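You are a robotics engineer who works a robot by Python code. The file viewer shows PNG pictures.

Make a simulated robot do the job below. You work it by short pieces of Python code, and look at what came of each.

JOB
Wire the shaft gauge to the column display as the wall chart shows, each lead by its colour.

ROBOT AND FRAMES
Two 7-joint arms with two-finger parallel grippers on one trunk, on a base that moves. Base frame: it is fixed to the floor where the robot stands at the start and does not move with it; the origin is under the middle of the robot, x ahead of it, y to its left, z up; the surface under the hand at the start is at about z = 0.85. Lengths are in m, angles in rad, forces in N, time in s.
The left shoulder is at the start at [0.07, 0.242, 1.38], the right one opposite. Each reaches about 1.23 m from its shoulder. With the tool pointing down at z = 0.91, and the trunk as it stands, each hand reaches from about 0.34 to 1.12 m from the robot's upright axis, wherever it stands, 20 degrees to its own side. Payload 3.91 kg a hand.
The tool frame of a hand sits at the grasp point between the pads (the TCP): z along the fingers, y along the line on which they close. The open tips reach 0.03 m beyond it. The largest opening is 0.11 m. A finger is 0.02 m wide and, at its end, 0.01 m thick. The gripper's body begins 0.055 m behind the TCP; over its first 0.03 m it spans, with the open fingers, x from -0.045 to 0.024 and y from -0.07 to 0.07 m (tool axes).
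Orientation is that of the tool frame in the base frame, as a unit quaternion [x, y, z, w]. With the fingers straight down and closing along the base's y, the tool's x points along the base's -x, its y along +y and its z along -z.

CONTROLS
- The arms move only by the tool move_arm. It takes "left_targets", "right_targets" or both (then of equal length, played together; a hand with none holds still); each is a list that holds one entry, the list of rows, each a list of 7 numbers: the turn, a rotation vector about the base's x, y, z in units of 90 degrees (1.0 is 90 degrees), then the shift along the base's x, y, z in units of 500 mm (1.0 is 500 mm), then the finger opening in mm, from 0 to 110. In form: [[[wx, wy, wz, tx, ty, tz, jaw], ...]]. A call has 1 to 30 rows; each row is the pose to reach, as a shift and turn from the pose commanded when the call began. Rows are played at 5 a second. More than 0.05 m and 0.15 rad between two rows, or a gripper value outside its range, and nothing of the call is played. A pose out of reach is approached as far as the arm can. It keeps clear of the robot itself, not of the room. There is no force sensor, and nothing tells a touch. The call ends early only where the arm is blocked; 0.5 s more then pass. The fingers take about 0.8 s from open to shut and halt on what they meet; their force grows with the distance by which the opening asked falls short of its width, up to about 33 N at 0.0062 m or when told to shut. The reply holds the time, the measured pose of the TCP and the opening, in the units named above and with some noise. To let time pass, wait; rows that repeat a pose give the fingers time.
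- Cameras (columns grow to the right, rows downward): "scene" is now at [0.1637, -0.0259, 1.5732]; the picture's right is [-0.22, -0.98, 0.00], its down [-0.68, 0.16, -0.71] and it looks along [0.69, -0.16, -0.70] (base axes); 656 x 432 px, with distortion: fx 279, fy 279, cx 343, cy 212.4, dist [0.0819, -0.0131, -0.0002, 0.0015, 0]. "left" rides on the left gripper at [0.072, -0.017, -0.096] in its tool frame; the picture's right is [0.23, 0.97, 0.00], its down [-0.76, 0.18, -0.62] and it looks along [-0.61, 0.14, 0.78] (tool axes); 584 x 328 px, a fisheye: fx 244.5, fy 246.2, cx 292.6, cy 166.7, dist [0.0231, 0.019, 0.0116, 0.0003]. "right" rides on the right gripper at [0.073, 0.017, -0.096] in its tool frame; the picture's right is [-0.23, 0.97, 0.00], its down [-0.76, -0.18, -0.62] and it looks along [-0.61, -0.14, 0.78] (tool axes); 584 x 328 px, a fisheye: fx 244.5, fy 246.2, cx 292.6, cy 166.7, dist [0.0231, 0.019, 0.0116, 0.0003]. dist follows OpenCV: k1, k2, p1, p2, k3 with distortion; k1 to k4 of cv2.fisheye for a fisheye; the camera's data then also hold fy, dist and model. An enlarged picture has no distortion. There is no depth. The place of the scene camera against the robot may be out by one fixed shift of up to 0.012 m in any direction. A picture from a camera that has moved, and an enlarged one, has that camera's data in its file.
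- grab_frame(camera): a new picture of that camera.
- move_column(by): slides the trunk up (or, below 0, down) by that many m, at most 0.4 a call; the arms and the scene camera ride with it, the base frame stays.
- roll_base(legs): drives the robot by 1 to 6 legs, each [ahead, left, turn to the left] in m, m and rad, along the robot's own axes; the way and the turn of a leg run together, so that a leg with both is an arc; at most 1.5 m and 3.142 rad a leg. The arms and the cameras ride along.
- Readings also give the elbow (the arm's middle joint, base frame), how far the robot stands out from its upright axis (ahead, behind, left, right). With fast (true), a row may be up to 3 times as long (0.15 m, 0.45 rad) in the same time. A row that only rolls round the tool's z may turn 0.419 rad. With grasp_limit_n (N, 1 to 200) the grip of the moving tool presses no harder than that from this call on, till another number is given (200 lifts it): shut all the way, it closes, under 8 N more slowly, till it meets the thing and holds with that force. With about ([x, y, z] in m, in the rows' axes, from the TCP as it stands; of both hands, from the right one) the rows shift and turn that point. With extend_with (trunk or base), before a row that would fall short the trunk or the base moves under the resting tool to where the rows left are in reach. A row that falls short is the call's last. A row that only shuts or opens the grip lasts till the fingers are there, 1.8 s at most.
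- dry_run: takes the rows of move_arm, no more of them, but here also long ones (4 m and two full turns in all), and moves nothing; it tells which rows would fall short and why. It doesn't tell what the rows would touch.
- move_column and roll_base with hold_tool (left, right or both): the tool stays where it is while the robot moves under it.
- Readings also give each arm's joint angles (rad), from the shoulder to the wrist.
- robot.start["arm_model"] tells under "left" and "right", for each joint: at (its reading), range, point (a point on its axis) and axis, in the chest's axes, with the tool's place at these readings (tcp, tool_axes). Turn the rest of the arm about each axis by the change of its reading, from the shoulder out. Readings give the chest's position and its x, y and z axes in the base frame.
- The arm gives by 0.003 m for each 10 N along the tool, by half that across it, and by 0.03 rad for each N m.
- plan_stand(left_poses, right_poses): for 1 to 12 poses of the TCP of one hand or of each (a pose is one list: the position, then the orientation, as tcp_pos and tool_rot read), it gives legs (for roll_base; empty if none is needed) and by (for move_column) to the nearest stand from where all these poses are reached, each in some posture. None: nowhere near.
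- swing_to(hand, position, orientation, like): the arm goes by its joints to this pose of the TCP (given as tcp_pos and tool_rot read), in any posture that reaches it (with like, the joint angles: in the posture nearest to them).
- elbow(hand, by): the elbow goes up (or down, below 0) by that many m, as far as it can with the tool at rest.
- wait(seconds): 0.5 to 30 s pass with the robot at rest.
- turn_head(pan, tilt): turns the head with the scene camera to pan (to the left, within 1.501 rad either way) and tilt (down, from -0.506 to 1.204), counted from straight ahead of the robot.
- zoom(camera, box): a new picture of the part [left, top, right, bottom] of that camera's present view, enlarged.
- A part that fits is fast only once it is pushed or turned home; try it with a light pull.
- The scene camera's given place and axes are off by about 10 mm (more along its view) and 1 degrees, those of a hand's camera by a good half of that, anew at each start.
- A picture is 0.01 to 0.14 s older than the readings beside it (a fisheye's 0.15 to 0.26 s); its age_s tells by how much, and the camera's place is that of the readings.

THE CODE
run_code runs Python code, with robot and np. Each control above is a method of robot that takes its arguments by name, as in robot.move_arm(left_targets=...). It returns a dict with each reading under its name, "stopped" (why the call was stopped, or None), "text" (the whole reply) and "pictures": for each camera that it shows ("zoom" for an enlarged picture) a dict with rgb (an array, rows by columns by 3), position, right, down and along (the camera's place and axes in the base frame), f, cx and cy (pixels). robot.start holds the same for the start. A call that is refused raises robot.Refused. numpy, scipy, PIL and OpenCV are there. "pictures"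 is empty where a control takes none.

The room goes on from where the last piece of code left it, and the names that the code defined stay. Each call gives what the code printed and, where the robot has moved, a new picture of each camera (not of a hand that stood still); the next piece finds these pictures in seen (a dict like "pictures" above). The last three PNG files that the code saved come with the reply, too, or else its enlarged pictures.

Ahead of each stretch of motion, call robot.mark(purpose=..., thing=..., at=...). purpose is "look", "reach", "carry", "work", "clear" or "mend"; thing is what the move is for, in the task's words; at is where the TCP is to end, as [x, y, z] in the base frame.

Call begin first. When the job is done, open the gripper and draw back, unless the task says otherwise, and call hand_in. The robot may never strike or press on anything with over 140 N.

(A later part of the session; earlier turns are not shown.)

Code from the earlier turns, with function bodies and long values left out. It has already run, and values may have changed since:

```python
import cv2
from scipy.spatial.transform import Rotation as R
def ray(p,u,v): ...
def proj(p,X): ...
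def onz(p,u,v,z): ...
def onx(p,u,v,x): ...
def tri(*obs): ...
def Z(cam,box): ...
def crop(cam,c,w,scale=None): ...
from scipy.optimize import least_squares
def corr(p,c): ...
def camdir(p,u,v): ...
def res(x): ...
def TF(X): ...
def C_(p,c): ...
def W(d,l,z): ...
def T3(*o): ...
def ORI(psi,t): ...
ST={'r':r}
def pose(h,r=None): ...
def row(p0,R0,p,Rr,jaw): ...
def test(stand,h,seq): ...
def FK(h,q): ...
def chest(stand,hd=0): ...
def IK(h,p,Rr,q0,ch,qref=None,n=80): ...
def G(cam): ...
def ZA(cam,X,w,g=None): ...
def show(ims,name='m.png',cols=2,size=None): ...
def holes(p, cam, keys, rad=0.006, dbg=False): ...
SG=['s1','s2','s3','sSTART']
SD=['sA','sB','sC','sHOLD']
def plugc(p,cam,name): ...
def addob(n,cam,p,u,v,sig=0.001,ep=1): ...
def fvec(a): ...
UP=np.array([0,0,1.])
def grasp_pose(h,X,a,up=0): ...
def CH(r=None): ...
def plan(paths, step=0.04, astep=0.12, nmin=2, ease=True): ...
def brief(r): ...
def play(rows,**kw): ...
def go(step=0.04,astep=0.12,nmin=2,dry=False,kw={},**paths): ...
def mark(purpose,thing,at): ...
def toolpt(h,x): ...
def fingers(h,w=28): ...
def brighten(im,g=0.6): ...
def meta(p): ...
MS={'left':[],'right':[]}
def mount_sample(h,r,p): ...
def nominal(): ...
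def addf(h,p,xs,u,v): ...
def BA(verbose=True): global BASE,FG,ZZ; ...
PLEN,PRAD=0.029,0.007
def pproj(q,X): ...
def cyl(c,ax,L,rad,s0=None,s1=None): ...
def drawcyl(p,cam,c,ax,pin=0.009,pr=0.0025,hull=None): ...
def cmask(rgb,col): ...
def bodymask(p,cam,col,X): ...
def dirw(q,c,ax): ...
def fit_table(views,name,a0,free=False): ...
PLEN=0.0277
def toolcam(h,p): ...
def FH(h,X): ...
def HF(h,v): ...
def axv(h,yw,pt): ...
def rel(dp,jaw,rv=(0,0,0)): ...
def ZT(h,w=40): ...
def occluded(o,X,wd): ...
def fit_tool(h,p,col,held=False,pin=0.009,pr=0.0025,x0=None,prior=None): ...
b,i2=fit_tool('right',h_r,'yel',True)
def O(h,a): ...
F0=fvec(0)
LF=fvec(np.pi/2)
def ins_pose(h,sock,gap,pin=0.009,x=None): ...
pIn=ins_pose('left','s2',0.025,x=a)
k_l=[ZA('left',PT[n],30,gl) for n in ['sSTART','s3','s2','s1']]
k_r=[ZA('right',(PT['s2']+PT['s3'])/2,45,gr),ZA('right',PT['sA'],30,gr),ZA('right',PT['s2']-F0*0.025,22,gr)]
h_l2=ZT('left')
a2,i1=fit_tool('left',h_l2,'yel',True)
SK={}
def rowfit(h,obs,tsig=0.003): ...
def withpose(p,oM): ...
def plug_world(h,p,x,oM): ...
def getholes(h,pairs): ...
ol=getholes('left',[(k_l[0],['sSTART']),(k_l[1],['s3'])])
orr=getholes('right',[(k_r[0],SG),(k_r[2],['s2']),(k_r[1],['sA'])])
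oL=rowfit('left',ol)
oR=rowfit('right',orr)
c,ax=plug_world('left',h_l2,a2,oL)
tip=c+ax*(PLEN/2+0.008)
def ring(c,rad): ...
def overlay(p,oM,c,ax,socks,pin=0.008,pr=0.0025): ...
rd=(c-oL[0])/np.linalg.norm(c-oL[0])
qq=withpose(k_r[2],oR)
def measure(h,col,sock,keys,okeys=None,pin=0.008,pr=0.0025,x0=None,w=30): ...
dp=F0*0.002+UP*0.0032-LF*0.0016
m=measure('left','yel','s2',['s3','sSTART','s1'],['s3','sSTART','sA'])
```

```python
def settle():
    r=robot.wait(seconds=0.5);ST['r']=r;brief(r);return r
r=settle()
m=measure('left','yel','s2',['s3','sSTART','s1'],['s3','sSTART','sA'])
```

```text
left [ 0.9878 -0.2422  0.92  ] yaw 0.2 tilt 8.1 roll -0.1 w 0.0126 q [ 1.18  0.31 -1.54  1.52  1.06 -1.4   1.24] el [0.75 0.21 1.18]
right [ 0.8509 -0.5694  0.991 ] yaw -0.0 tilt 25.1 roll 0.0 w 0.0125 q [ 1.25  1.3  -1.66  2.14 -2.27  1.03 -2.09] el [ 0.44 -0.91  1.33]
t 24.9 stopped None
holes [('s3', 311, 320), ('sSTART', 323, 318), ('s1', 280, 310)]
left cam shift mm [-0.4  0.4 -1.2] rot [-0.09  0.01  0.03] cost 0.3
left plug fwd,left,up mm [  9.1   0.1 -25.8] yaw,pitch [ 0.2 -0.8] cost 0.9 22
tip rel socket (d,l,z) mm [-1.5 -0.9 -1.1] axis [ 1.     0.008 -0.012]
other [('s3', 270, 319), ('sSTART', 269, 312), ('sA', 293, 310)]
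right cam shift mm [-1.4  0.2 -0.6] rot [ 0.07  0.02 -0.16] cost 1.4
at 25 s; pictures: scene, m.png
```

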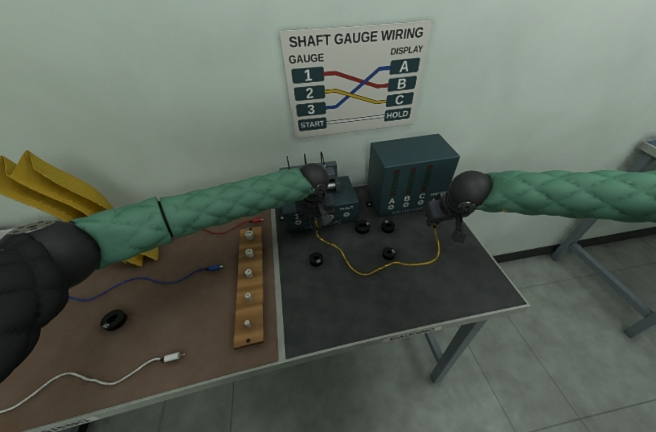

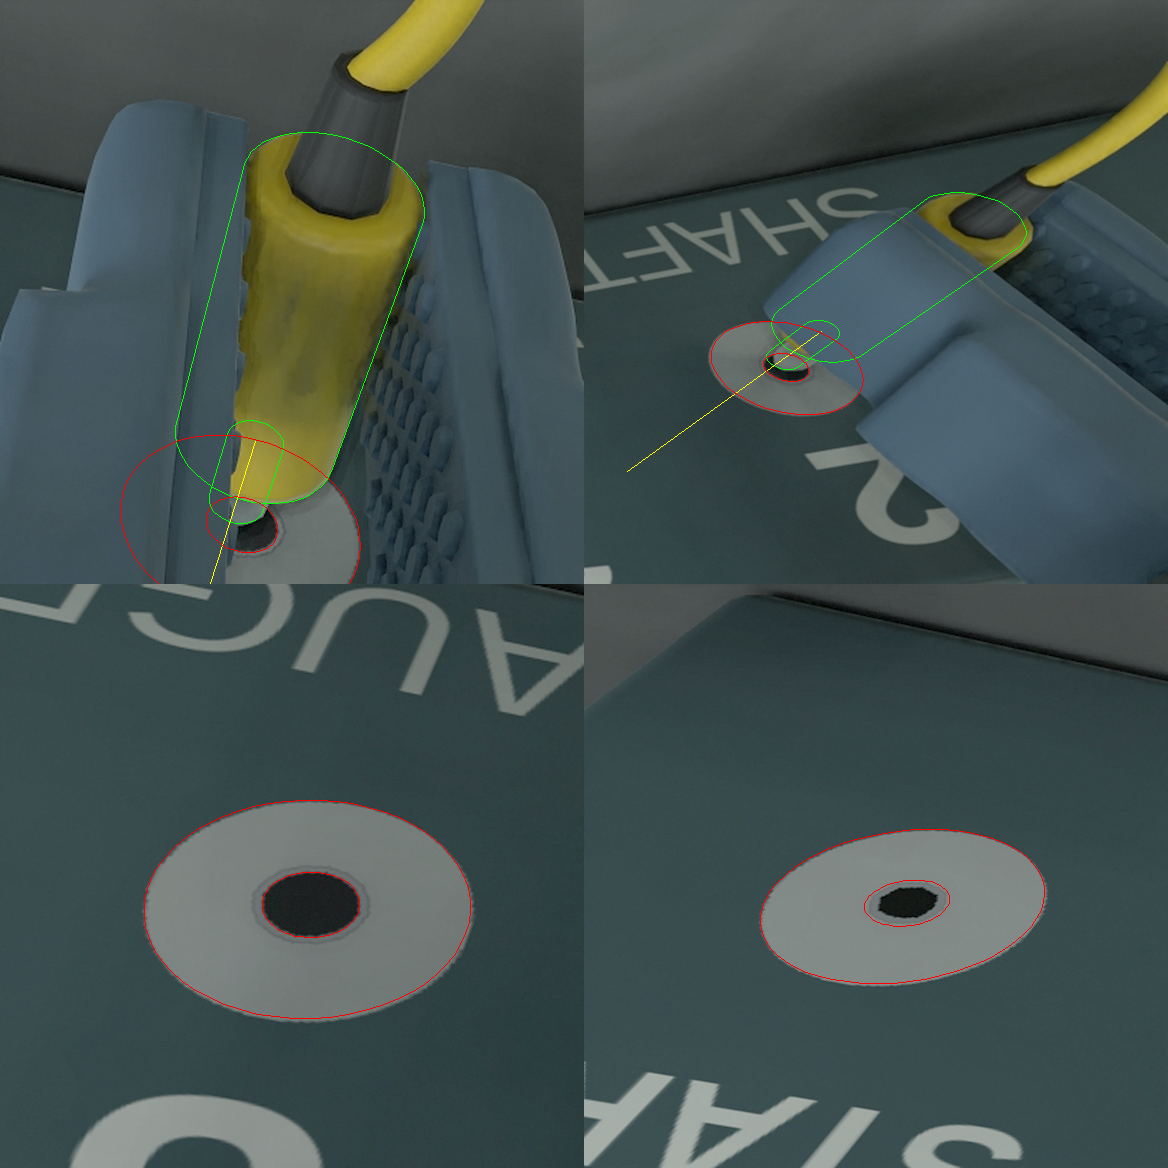

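```python
off=UP*0.0008+LF*0.0008
r=play(dict(left_targets=[[rel(off+F0*s,0) for s in (0.001,0.004,0.008,0.011,0.0135)]]))
r=settle()
m=measure('left','yel','s2',['s3','sSTART','s1'],['s3','sSTART','sA'])
```

```text
left [ 0.9982 -0.2402  0.9206] yaw -0.0 tilt 7.3 roll 0.1 w 0.0126 q [ 1.2   0.3  -1.55  1.48  1.1  -1.4   1.21] el [0.75 0.21 1.19]
right [ 0.8512 -0.5693  0.9906] yaw -0.0 tilt 25.1 roll 0.0 w 0.0125 q [ 1.25  1.3  -1.66  2.14 -2.27  1.03 -2.09] el [ 0.43 -0.91  1.32]
t 26.5 stopped None
left [ 0.9983 -0.2402  0.9206] yaw -0.0 tilt 7.3 roll 0.1 w 0.0126 q [ 1.2   0.3  -1.55  1.48  1.1  -1.4   1.21] el [0.75 0.21 1.19]
right [ 0.8506 -0.5691  0.9909] yaw -0.0 tilt 25.1 roll 0.0 w 0.0125 q [ 1.25  1.3  -1.66  2.14 -2.27  1.03 -2.09] el [ 0.43 -0.91  1.32]
t 27.0 stopped None
holes [('s3', 322, 310), ('sSTART', 330, 320), ('s1', 305, 298)]
left cam shift mm [ 0.7 -0.6 -1. ] rot [-0.08  0.   -0.05] cost 0.3
left plug fwd,left,up mm [  9.    0.1 -25.8] yaw,pitch [ 0.1 -0.9] cost 0.9 22
tip rel socket (d,l,z) mm [ 8.9  0.  -0.9] axis [ 1.     0.003 -0.028]
other [('s3', 266, 313), ('sSTART', 265, 314), ('sA', 290, 313)]
right cam shift mm [-1.5  0.2 -0.5] rot [ 0.08  0.02 -0.16] cost 1.3
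at 27 s; pictures: scene, left, m.png
```

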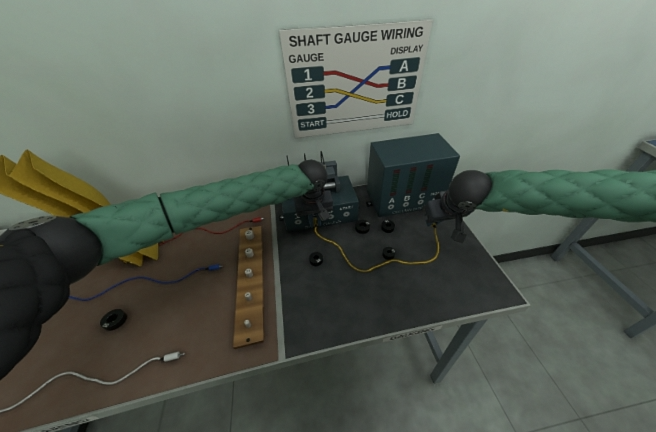

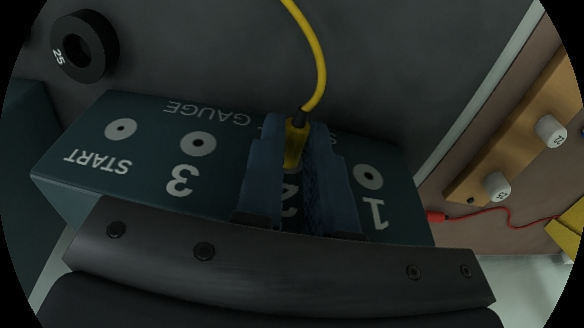

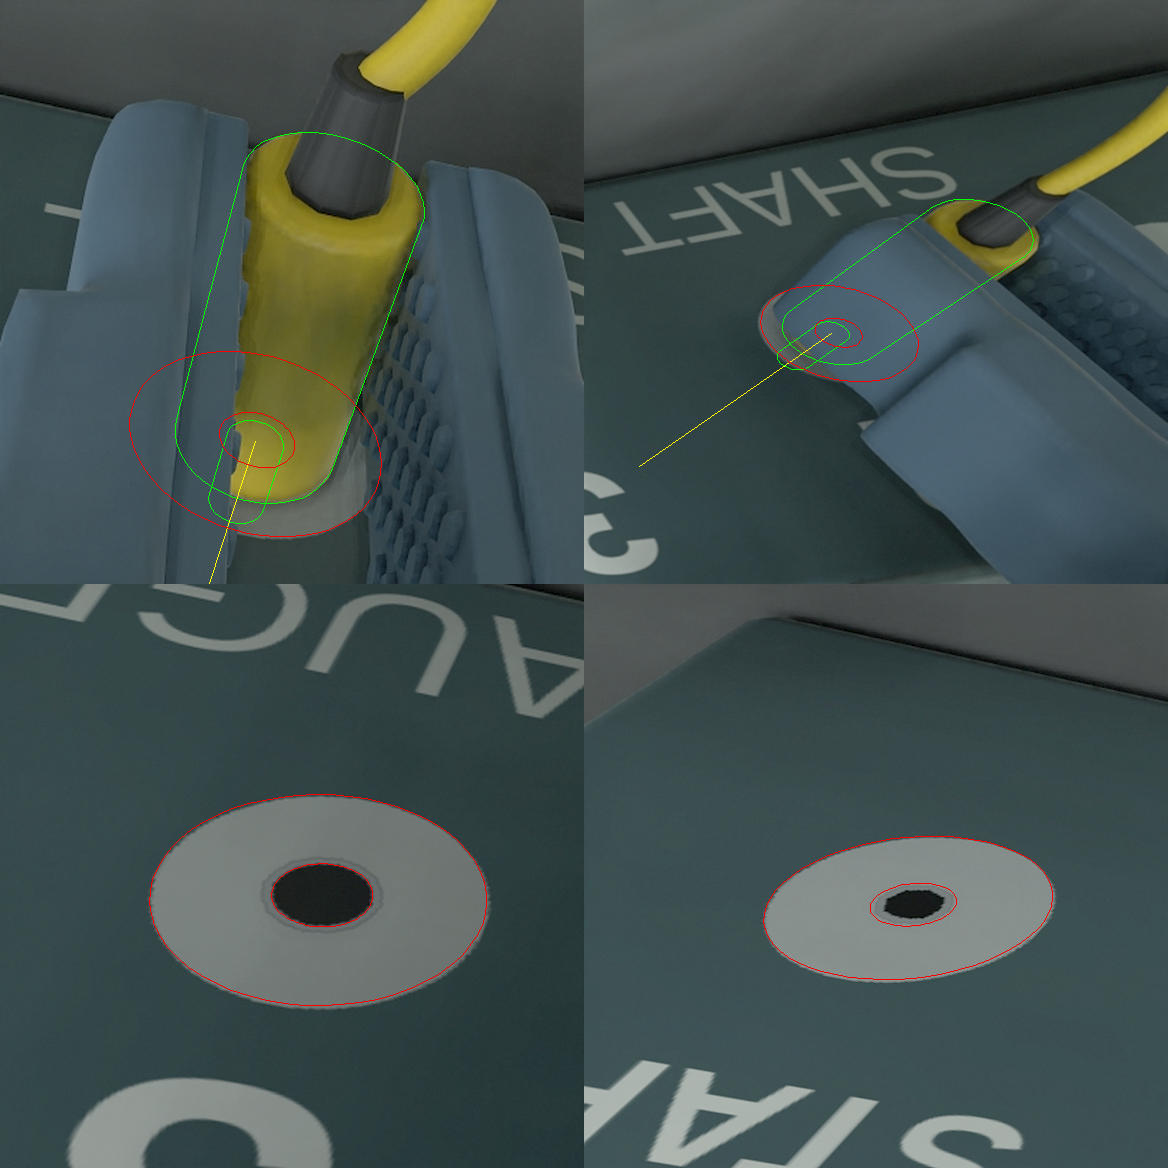

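```python
mark('work','yellow lead plug in socket 2, light pull',pose('left')[0])
r=play(dict(left_targets=[[rel(-F0*s,0) for s in (0.002,0.004)]]))
r=settle()
m=measure('left','yel','s2',['s3','sSTART','s1'],['s3','sSTART','sA'])
```

```text
left [ 0.9981 -0.2402  0.9204] yaw 0.1 tilt 7.7 roll 0.0 w 0.0126 q [ 1.2   0.3  -1.55  1.49  1.09 -1.4   1.22] el [0.75 0.21 1.19]
right [ 0.8513 -0.5691  0.9903] yaw -0.0 tilt 25.1 roll 0.0 w 0.0125 q [ 1.25  1.3  -1.66  2.14 -2.27  1.03 -2.09] el [ 0.43 -0.91  1.32]
t 27.5 stopped None
left [ 0.9981 -0.2401  0.9203] yaw 0.1 tilt 7.9 roll -0.1 w 0.0126 q [ 1.2   0.3  -1.55  1.49  1.09 -1.4   1.22] el [0.75 0.21 1.19]
right [ 0.8509 -0.5691  0.9907] yaw -0.0 tilt 25.1 roll 0.0 w 0.0125 q [ 1.25  1.3  -1.66  2.14 -2.27  1.03 -2.09] el [ 0.43 -0.92  1.32]
t 28.0 stopped None
holes [('s3', 332, 319), ('sSTART', 339, 319), ('s1', 314, 299)]
left cam shift mm [ 0.5 -1.4 -1. ] rot [-0.08  0.   -0.09] cost 0.7
left plug fwd,left,up mm [  9.    0.1 -25.7] yaw,pitch [ 0.1 -0.9] cost 0.9 22
tip rel socket (d,l,z) mm [ 8.9  0.  -0.8] axis [ 1.     0.004 -0.02 ]
other [('s3', 270, 313), ('sSTART', 268, 314), ('sA', 291, 313)]
right cam shift mm [-1.3  0.2 -0.7] rot [ 0.09  0.02 -0.16] cost 1.3
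at 28 s; pictures: scene, m.png
```

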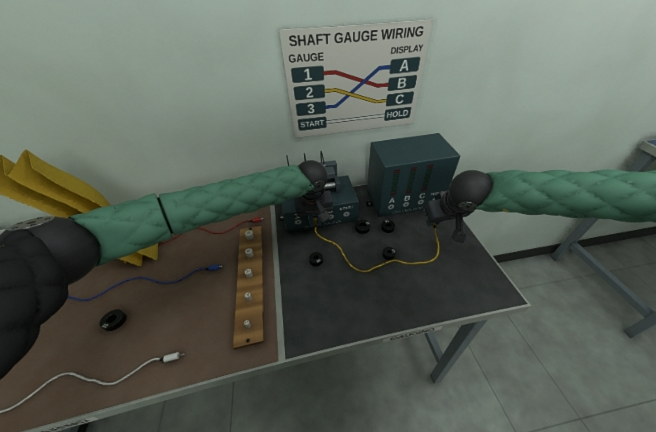

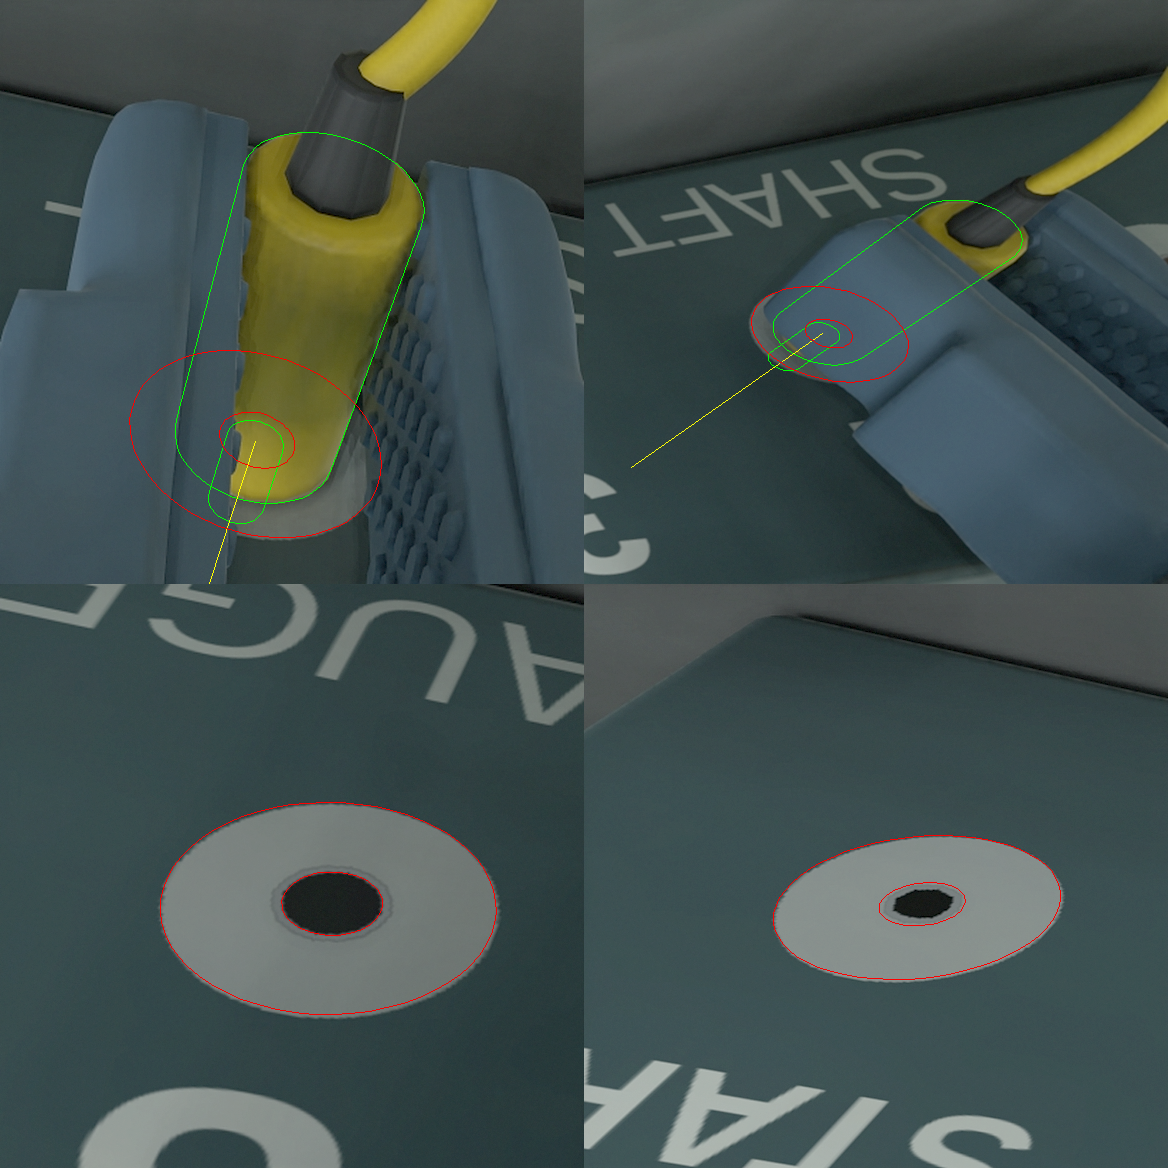

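```python
r=play(dict(left_targets=[[rel(-F0*0.0022,0)]]))
r=settle()
m=measure('left','yel','s2',['s3','sSTART','s1'])
```

```text
left [ 0.9967 -0.2394  0.9199] yaw -0.2 tilt 8.0 roll -0.3 w 0.0127 q [ 1.2   0.31 -1.55  1.5   1.08 -1.39  1.23] el [0.75 0.21 1.19]
right [ 0.8511 -0.5693  0.9905] yaw -0.0 tilt 25.1 roll 0.0 w 0.0125 q [ 1.25  1.31 -1.66  2.15 -2.27  1.03 -2.09] el [ 0.43 -0.91  1.32]
t 28.7 stopped None
left [ 0.9963 -0.2395  0.9199] yaw -0.2 tilt 8.0 roll -0.3 w 0.0127 q [ 1.2   0.31 -1.55  1.5   1.08 -1.39  1.23] el [0.75 0.22 1.19]
right [ 0.851  -0.5692  0.9907] yaw -0.0 tilt 25.1 roll 0.0 w 0.0125 q [ 1.25  1.31 -1.66  2.15 -2.27  1.03 -2.09] el [ 0.43 -0.91  1.32]
t 29.2 stopped None
holes [('s3', 331, 308), ('sSTART', 347, 319), ('s1', 293, 294)]
left cam shift mm [-0.4 -0.4  0.4] rot [-0.06 -0.   -0.08] cost 0.3
left plug fwd,left,up mm [  9.3   0.1 -26.1] yaw,pitch [ 0.1 -0.9] cost 0.9 22
tip rel socket (d,l,z) mm [ 7.6  0.1 -1.1] axis [ 1.    -0.001 -0.016]
at 29 s; pictures: scene, m.png
```

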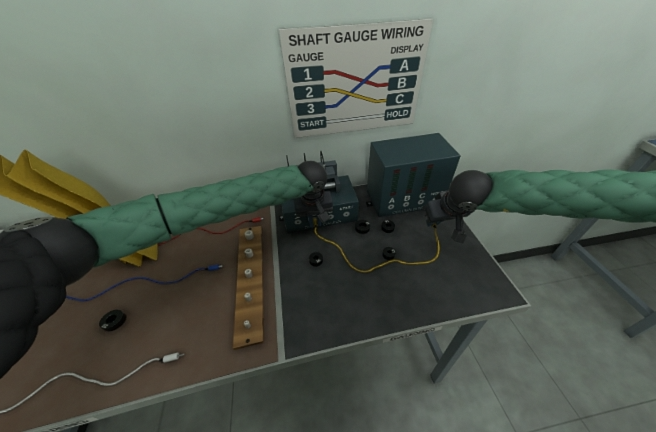

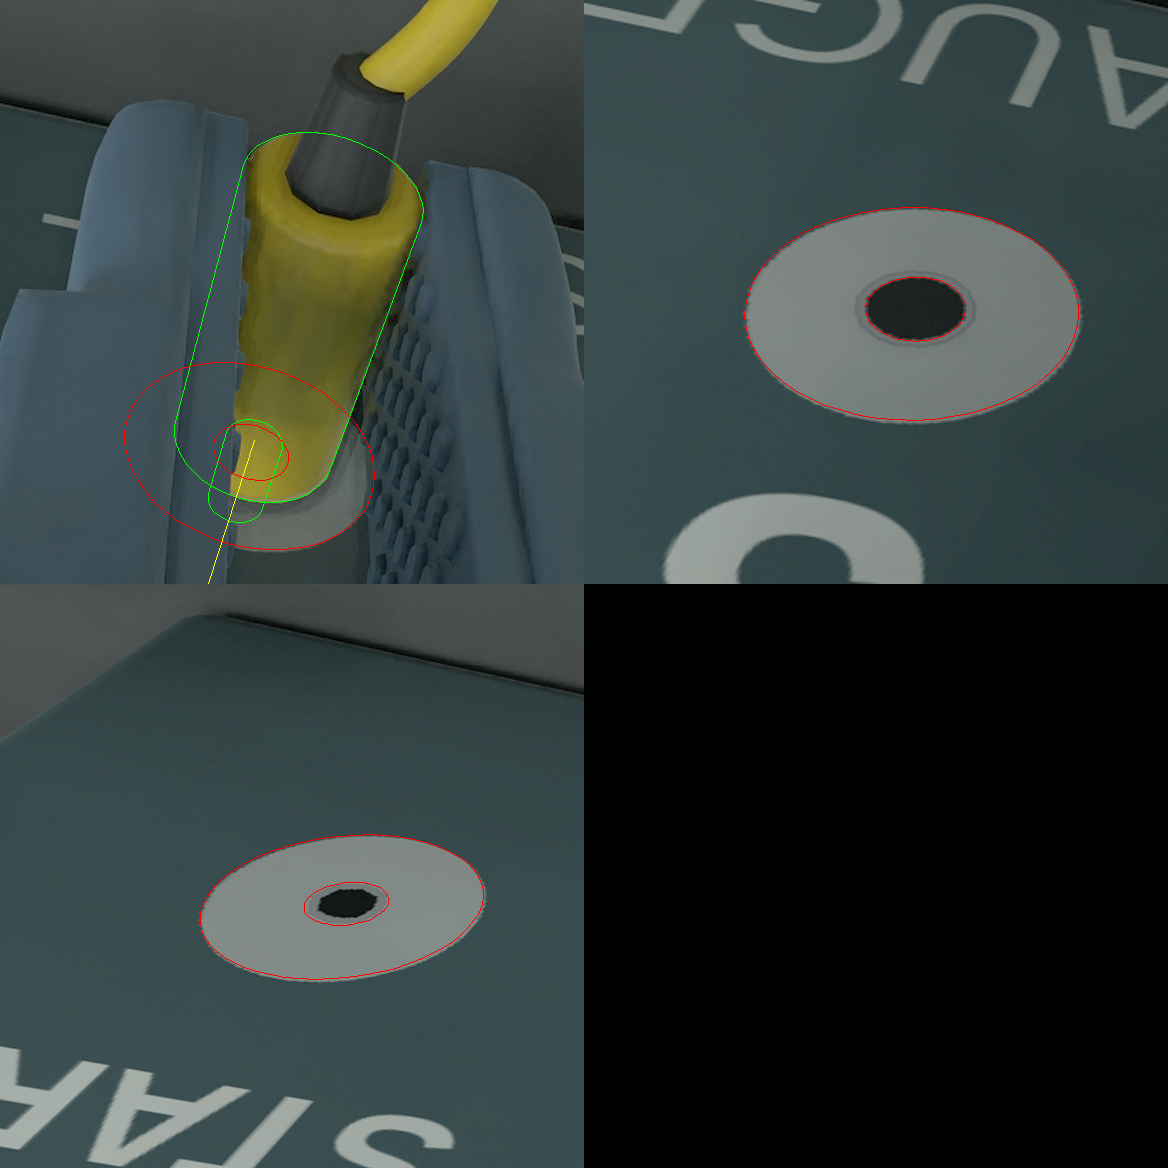

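```python
mark('work','yellow lead plug into socket 2',pose('left')[0]+F0*0.002)
r=play(dict(left_targets=[[rel(F0*s,0) for s in (0.003,0.006,0.009)]]))
r=settle()
m=measure('left','yel','s2',['s3','sSTART','s1'],['s3','sSTART','sA'])
```

```text
left [ 0.9988 -0.2405  0.9213] yaw 0.1 tilt 7.1 roll 0.0 w 0.0126 q [ 1.19  0.3  -1.55  1.48  1.1  -1.4   1.21] el [0.75 0.21 1.19]
right [ 0.8495 -0.57    0.9925] yaw -0.0 tilt 25.1 roll 0.0 w 0.0125 q [ 1.25  1.3  -1.66  2.14 -2.27  1.03 -2.09] el [ 0.43 -0.91  1.32]
t 30.0 stopped None
left [ 0.9989 -0.2405  0.9213] yaw 0.1 tilt 7.1 roll 0.0 w 0.0126 q [ 1.19  0.3  -1.55  1.48  1.1  -1.4   1.21] el [0.75 0.21 1.19]
right [ 0.85   -0.5701  0.9921] yaw -0.0 tilt 24.9 roll 0.0 w 0.0125 q [ 1.25  1.3  -1.66  2.14 -2.27  1.03 -2.09] el [ 0.43 -0.91  1.32]
t 30.5 stopped None
holes [('s3', 321, 309), ('sSTART', 329, 319), ('s1', 294, 297)]
left cam shift mm [ 0.4 -0.2 -0.7] rot [-0.11  0.   -0.01] cost 0.4
left plug fwd,left,up mm [  9.1   0.1 -25.9] yaw,pitch [ 0.1 -1.1] cost 0.9 22
tip rel socket (d,l,z) mm [ 9.   0.1 -1.1] axis [ 0.999  0.003 -0.036]
other [('s3', 266, 314), ('sSTART', 276, 315), ('sA', 290, 304)]
right cam shift mm [-1.3  0.1 -0.6] rot [ 0.1   0.02 -0.14] cost 1.0
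at 31 s; pictures: scene, m.png
```

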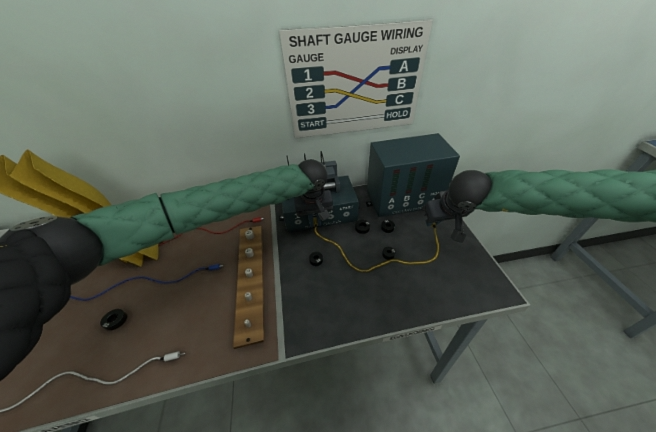

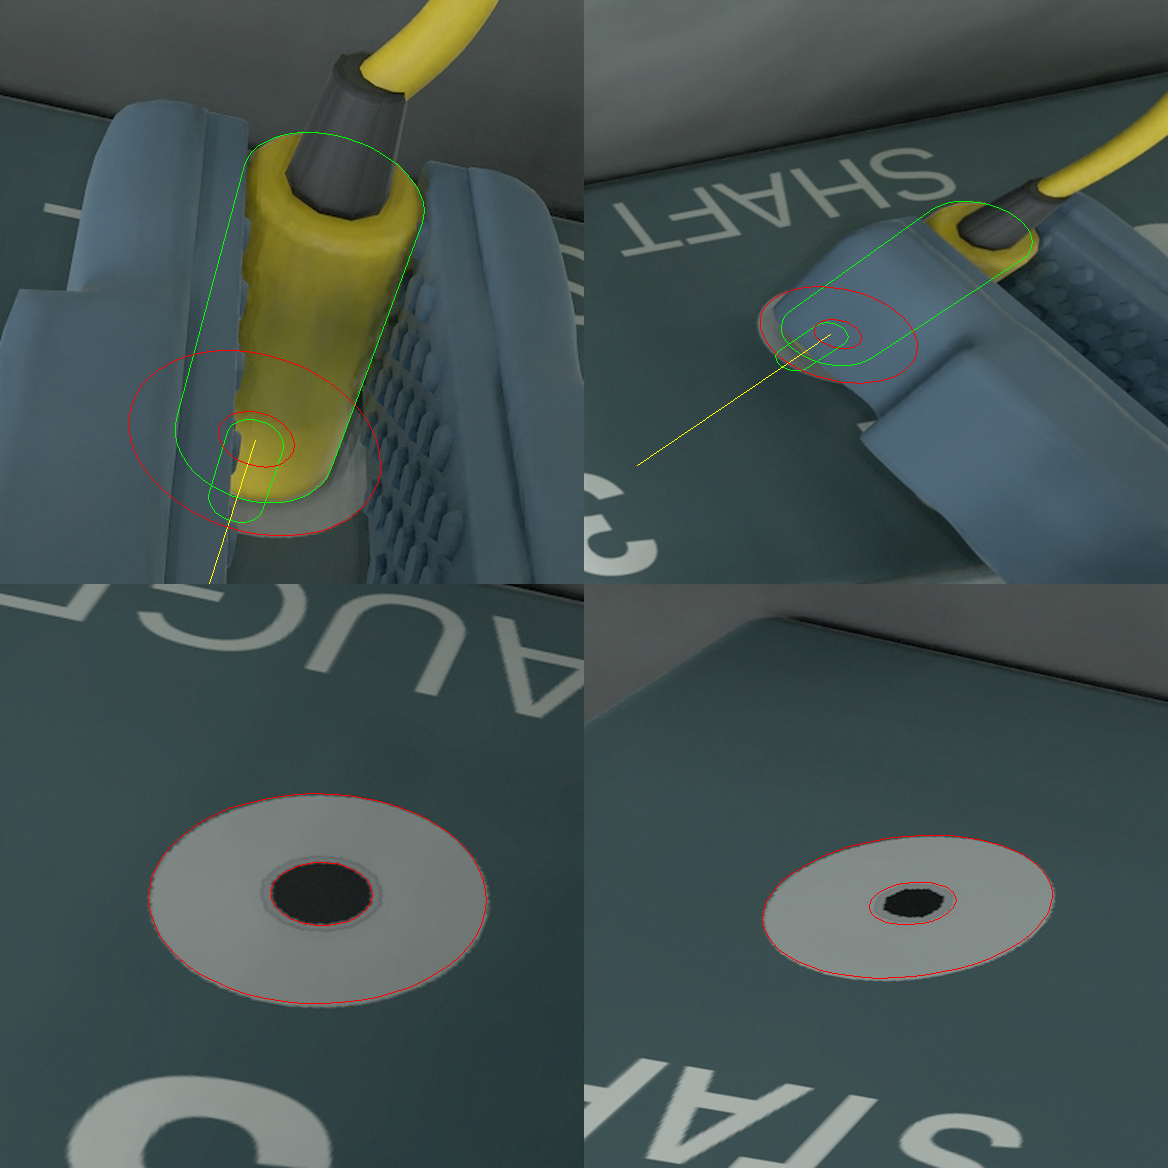

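```python
for p,n,u,v in m['ob']: addob(n,'left',p,u,v,0.002)
pl0,Rl0=pose('left')
mark('clear','yellow lead plug in socket 2',W(0.87,-0.25,1.02))
r=play(dict(left_targets=[[rel(-F0*0.004,0),rel(-F0*0.004,28)]]))
pl0,Rl0=pose('left')
pIn=ins_pose('right','sC',0.008,x=b)
wl=[(pl0+UP*0.035-F0*0.008,O('left',0),30),(W(0.94,-0.243,1.0),O('left',0),34),(W(0.87,-0.25,1.02),O('left',0),36)]
wr=[(W(0.88,-0.585,0.975),O('right',0),0),(W(0.935,-0.613,0.935),O('right',0),0),(pIn,O('right',0),0)]
mark('carry','yellow lead plug to socket C',pIn)
r=go(left=wl,right=wr,step=0.025);r=settle();print(TF(pIn))
```

```text
left [ 1.     -0.2384  0.9217] yaw 0.1 tilt 7.9 roll -0.2 w 0.0283 q [ 1.2   0.3  -1.55  1.49  1.08 -1.4   1.22] el [0.75 0.21 1.19]
right [ 0.85   -0.5695  0.991 ] yaw -0.0 tilt 24.9 roll 0.0 w 0.0125 q [ 1.25  1.3  -1.66  2.14 -2.27  1.03 -2.09] el [ 0.43 -0.91  1.32]
t 31.4 stopped None
left [ 0.8693 -0.2522  1.0201] yaw 0.1 tilt 7.8 roll 0.1 w 0.0354 q [ 1.24  0.37 -1.52  1.86  1.11 -1.58  1.48] el [0.75 0.24 1.21]
right [ 0.9783 -0.6242  0.9153] yaw -0.0 tilt 24.9 roll 0.0 w 0.0125 q [ 1.23  1.14 -1.68  1.76 -2.17  0.87 -2.28] el [ 0.51 -0.88  1.29]
t 33.8 stopped None
left [ 0.8695 -0.252   1.0201] yaw 0.1 tilt 7.8 roll 0.1 w 0.0354 q [ 1.24  0.37 -1.52  1.86  1.11 -1.58  1.48] el [0.75 0.24 1.21]
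right [ 0.9781 -0.6242  0.9154] yaw -0.0 tilt 24.9 roll 0.0 w 0.0125 q [ 1.23  1.14 -1.68  1.76 -2.17  0.87 -2.28] el [ 0.51 -0.88  1.29]
t 34.3 stopped None
[ 0.9786 -0.6215  0.9176]
at 34 s; pictures: scene, right, left
```

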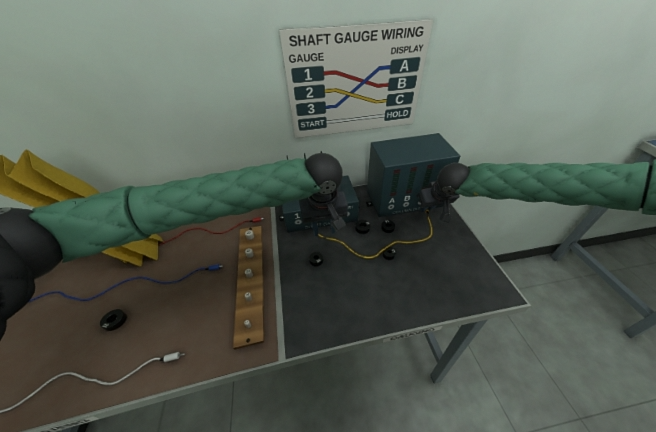

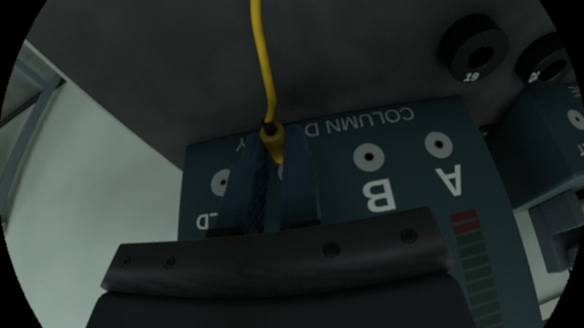

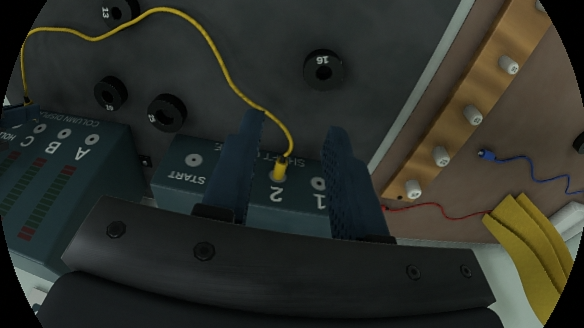

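```python
for h in MS: mount_sample(h,ST['r'],G(h))
m=measure('right','yel','sC',['sA','sB'],['sA','sB','sSTART'])
pz=ZA('left',SK['s2']-F0*0.012,25);show([brighten(pz['rgb']),brighten(ZA('scene',SK['s2'],25)['rgb'])],'m2.png')
```

```text
holes [('sA', 283, 323), ('sB', 298, 314)]
right cam shift mm [-0.1 -0.7 -1.6] rot [ 0.04  0.01 -0.03] cost 0.3
right plug fwd,left,up mm [ 10.9   0.  -24.7] yaw,pitch [-0.  -0.1] cost 1.3 32
tip rel socket (d,l,z) mm [-9.9 -2.8 -3.6] axis [ 1.    -0.001 -0.001]
other [('sA', 341, 310), ('sB', 336, 311), ('sSTART', 324, 293)]
left cam shift mm [-0.7 -1.1  1. ] rot [-0.05 -0.01  0.12] cost 0.9
at 34 s; pictures: m.png, m2.png
```

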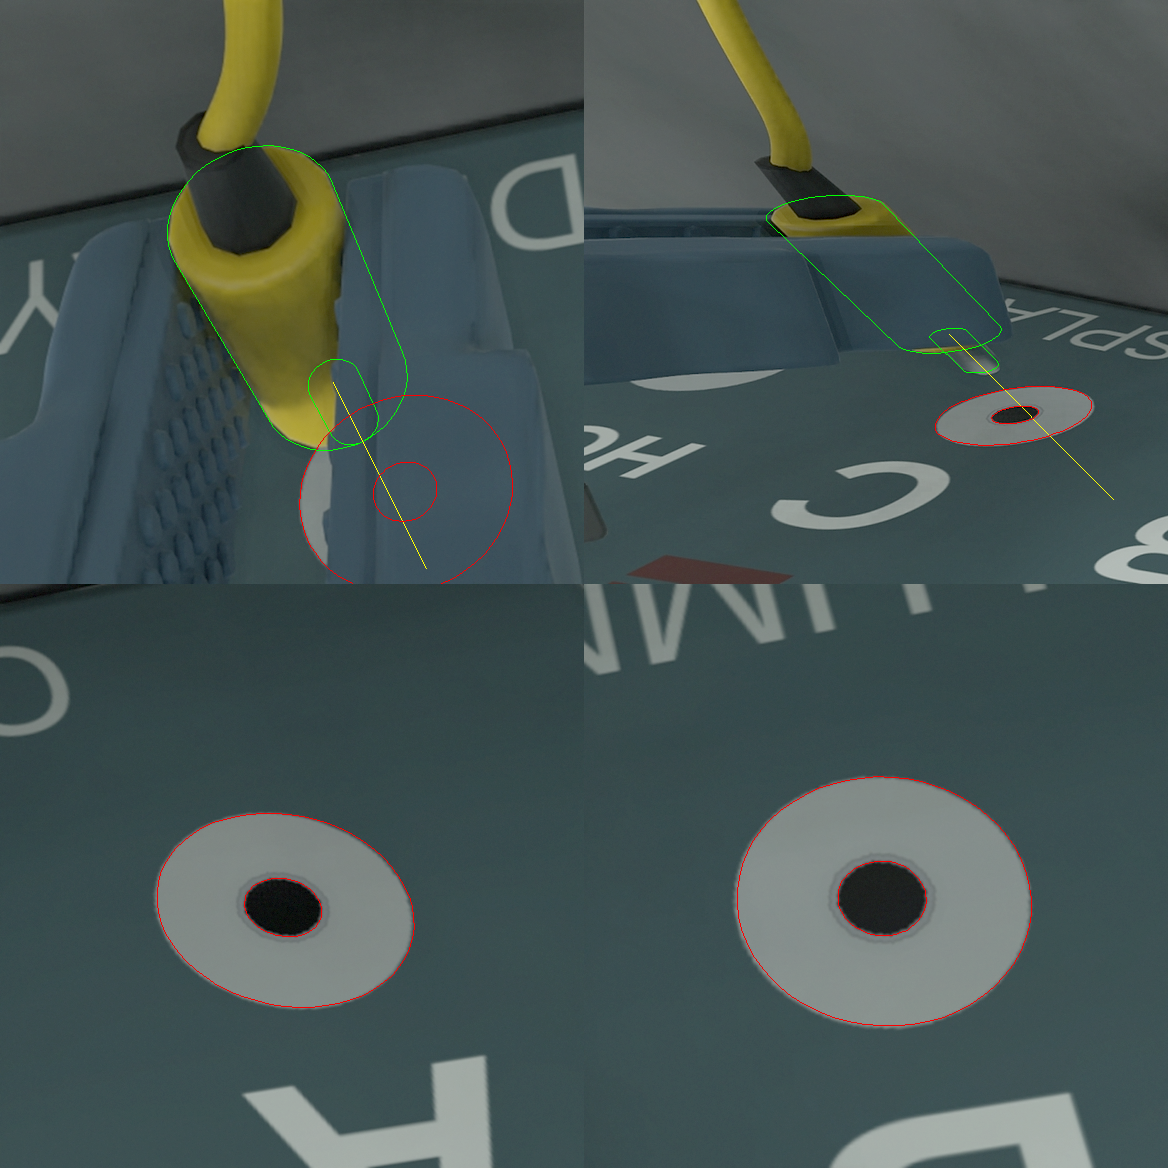

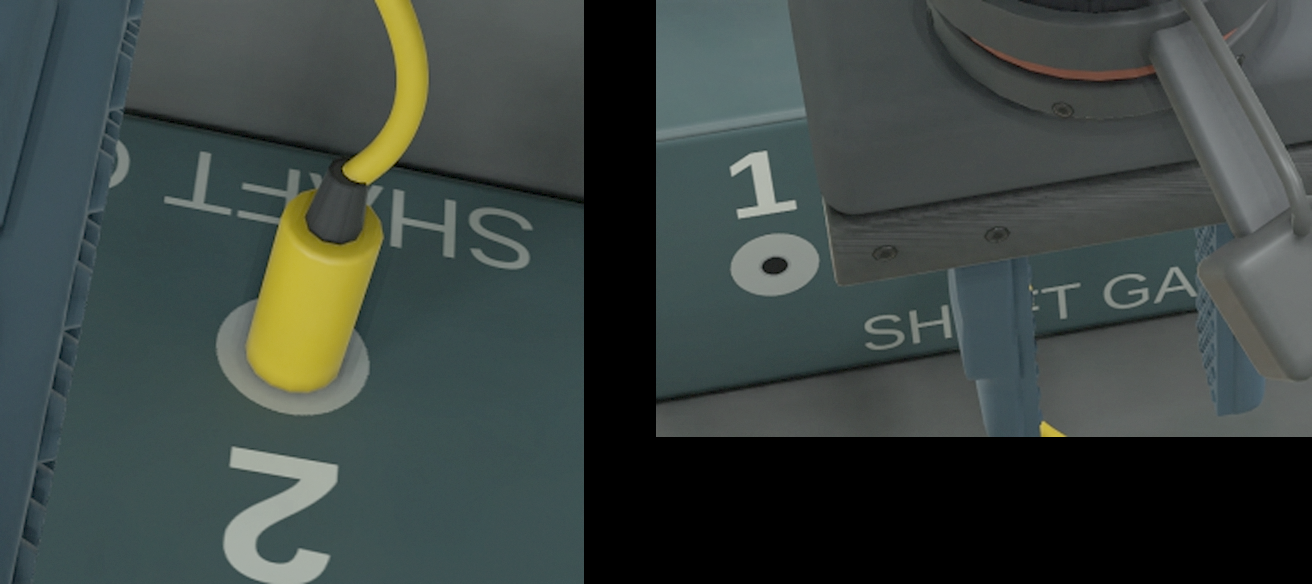

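```python
mark('work','yellow lead plug into socket C',pIn+F0*0.018)
dp=F0*0.0065+UP*0.0036+LF*0.0028
r=play(dict(right_targets=[[rel(dp*s,0) for s in (0.55,1)]]));r=settle()
m=measure('right','yel','sC',['sA','sB'],['sA','sB','sSTART'])
```

```text
left [ 0.8696 -0.2519  1.0199] yaw 0.1 tilt 7.8 roll 0.1 w 0.0354 q [ 1.24  0.37 -1.52  1.86  1.11 -1.58  1.48] el [0.75 0.24 1.21]
right [ 0.985  -0.6199  0.9202] yaw -0.0 tilt 24.9 roll 0.0 w 0.0125 q [ 1.23  1.13 -1.67  1.75 -2.16  0.87 -2.28] el [ 0.51 -0.88  1.29]
t 35.0 stopped None
left [ 0.8694 -0.252   1.0201] yaw 0.1 tilt 7.8 roll 0.1 w 0.0354 q [ 1.24  0.37 -1.52  1.86  1.11 -1.58  1.48] el [0.75 0.24 1.21]
right [ 0.9848 -0.6201  0.9202] yaw -0.0 tilt 24.9 roll 0.0 w 0.0125 q [ 1.23  1.13 -1.67  1.75 -2.16  0.87 -2.28] el [ 0.51 -0.88  1.29]
t 35.6 stopped None
holes [('sA', 272, 324), ('sB', 277, 322)]
right cam shift mm [ 0.5  0.8 -1.5] rot [-0.01  0.01  0.01] cost 0.2
right plug fwd,left,up mm [ 11.1  -0.  -24.8] yaw,pitch [ 0.  -0.4] cost 1.4 31
tip rel socket (d,l,z) mm [-2.9  0.3  0.6] axis [ 1.    -0.001 -0.008]
other [('sA', 342, 310), ('sB', 337, 312), ('sSTART', 315, 293)]
left cam shift mm [-0.7 -1.2  1.1] rot [-0.04 -0.01  0.11] cost 0.9
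at 36 s; pictures: scene, right, m.png
```

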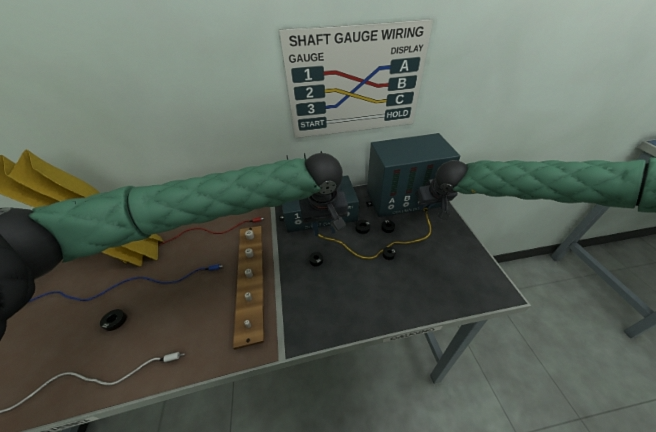

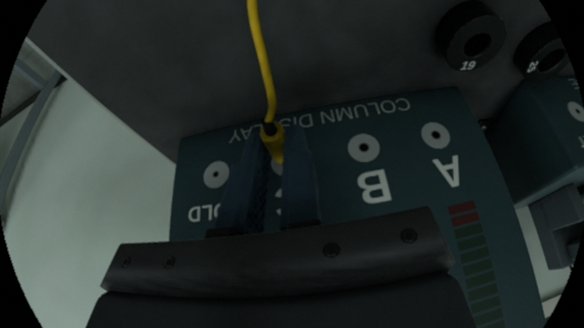

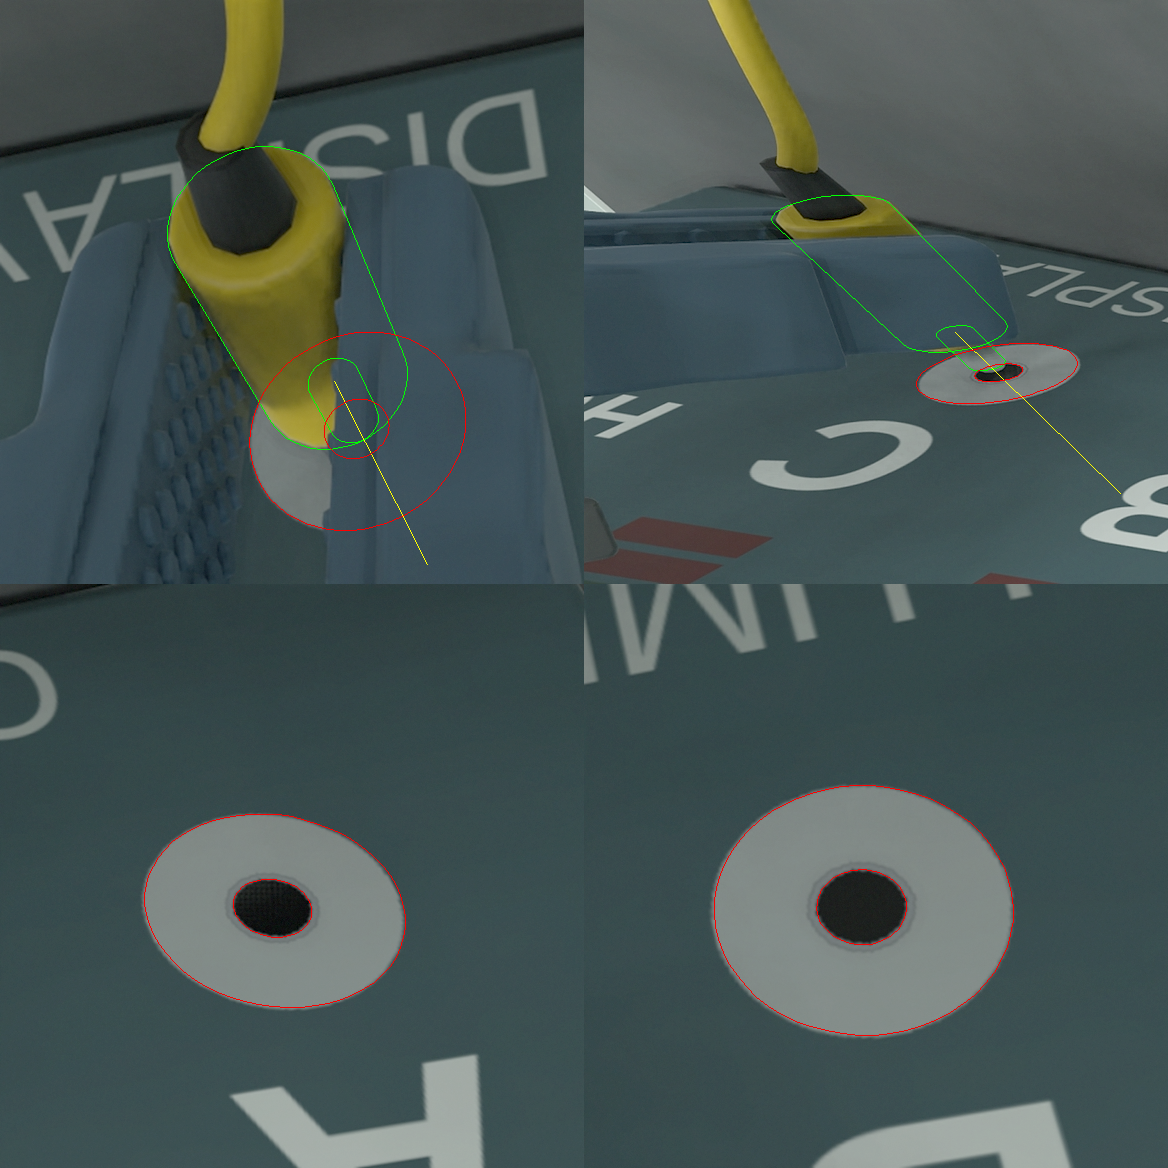

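```python
off=-UP*0.0003
r=play(dict(right_targets=[[rel(off+F0*s,0) for s in (0.002,0.0055,0.009,0.0125,0.0155)]]));r=settle()
m=measure('right','yel','sC',['sA','sB','sHOLD'],['sA','sB','sSTART'])
```

```text
left [ 0.8691 -0.2523  1.0202] yaw 0.1 tilt 7.8 roll 0.1 w 0.0354 q [ 1.24  0.37 -1.52  1.86  1.11 -1.58  1.48] el [0.75 0.24 1.21]
right [ 0.9963 -0.6204  0.9204] yaw -0.1 tilt 24.4 roll -0.2 w 0.0125 q [ 1.26  1.11 -1.69  1.72 -2.13  0.88 -2.3 ] el [ 0.52 -0.87  1.29]
t 36.7 stopped None
left [ 0.869  -0.2522  1.0203] yaw 0.1 tilt 7.8 roll 0.1 w 0.0354 q [ 1.24  0.37 -1.52  1.86  1.11 -1.58  1.48] el [0.75 0.24 1.21]
right [ 0.9963 -0.6204  0.9204] yaw -0.1 tilt 24.4 roll -0.2 w 0.0125 q [ 1.26  1.11 -1.69  1.72 -2.13  0.88 -2.3 ] el [ 0.52 -0.87  1.29]
t 37.2 stopped None
holes [('sA', 274, 331), ('sB', 290, 326), ('sHOLD', 307, 323)]
right cam shift mm [ 0.6 -0.  -2.1] rot [ 0.07  0.01 -0.01] cost 0.4
right plug fwd,left,up mm [ 10.9   0.  -24.7] yaw,pitch [-0.  -0.4] cost 1.1 31
tip rel socket (d,l,z) mm [8.2 0.1 0.1] axis [ 1.    -0.003 -0.019]
other [('sA', 334, 311), ('sB', 340, 307), ('sSTART', 317, 295)]
left cam shift mm [-0.5 -0.9  0.8] rot [-0.09 -0.    0.06] cost 0.3
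at 37 s; pictures: scene, right, m.png
```

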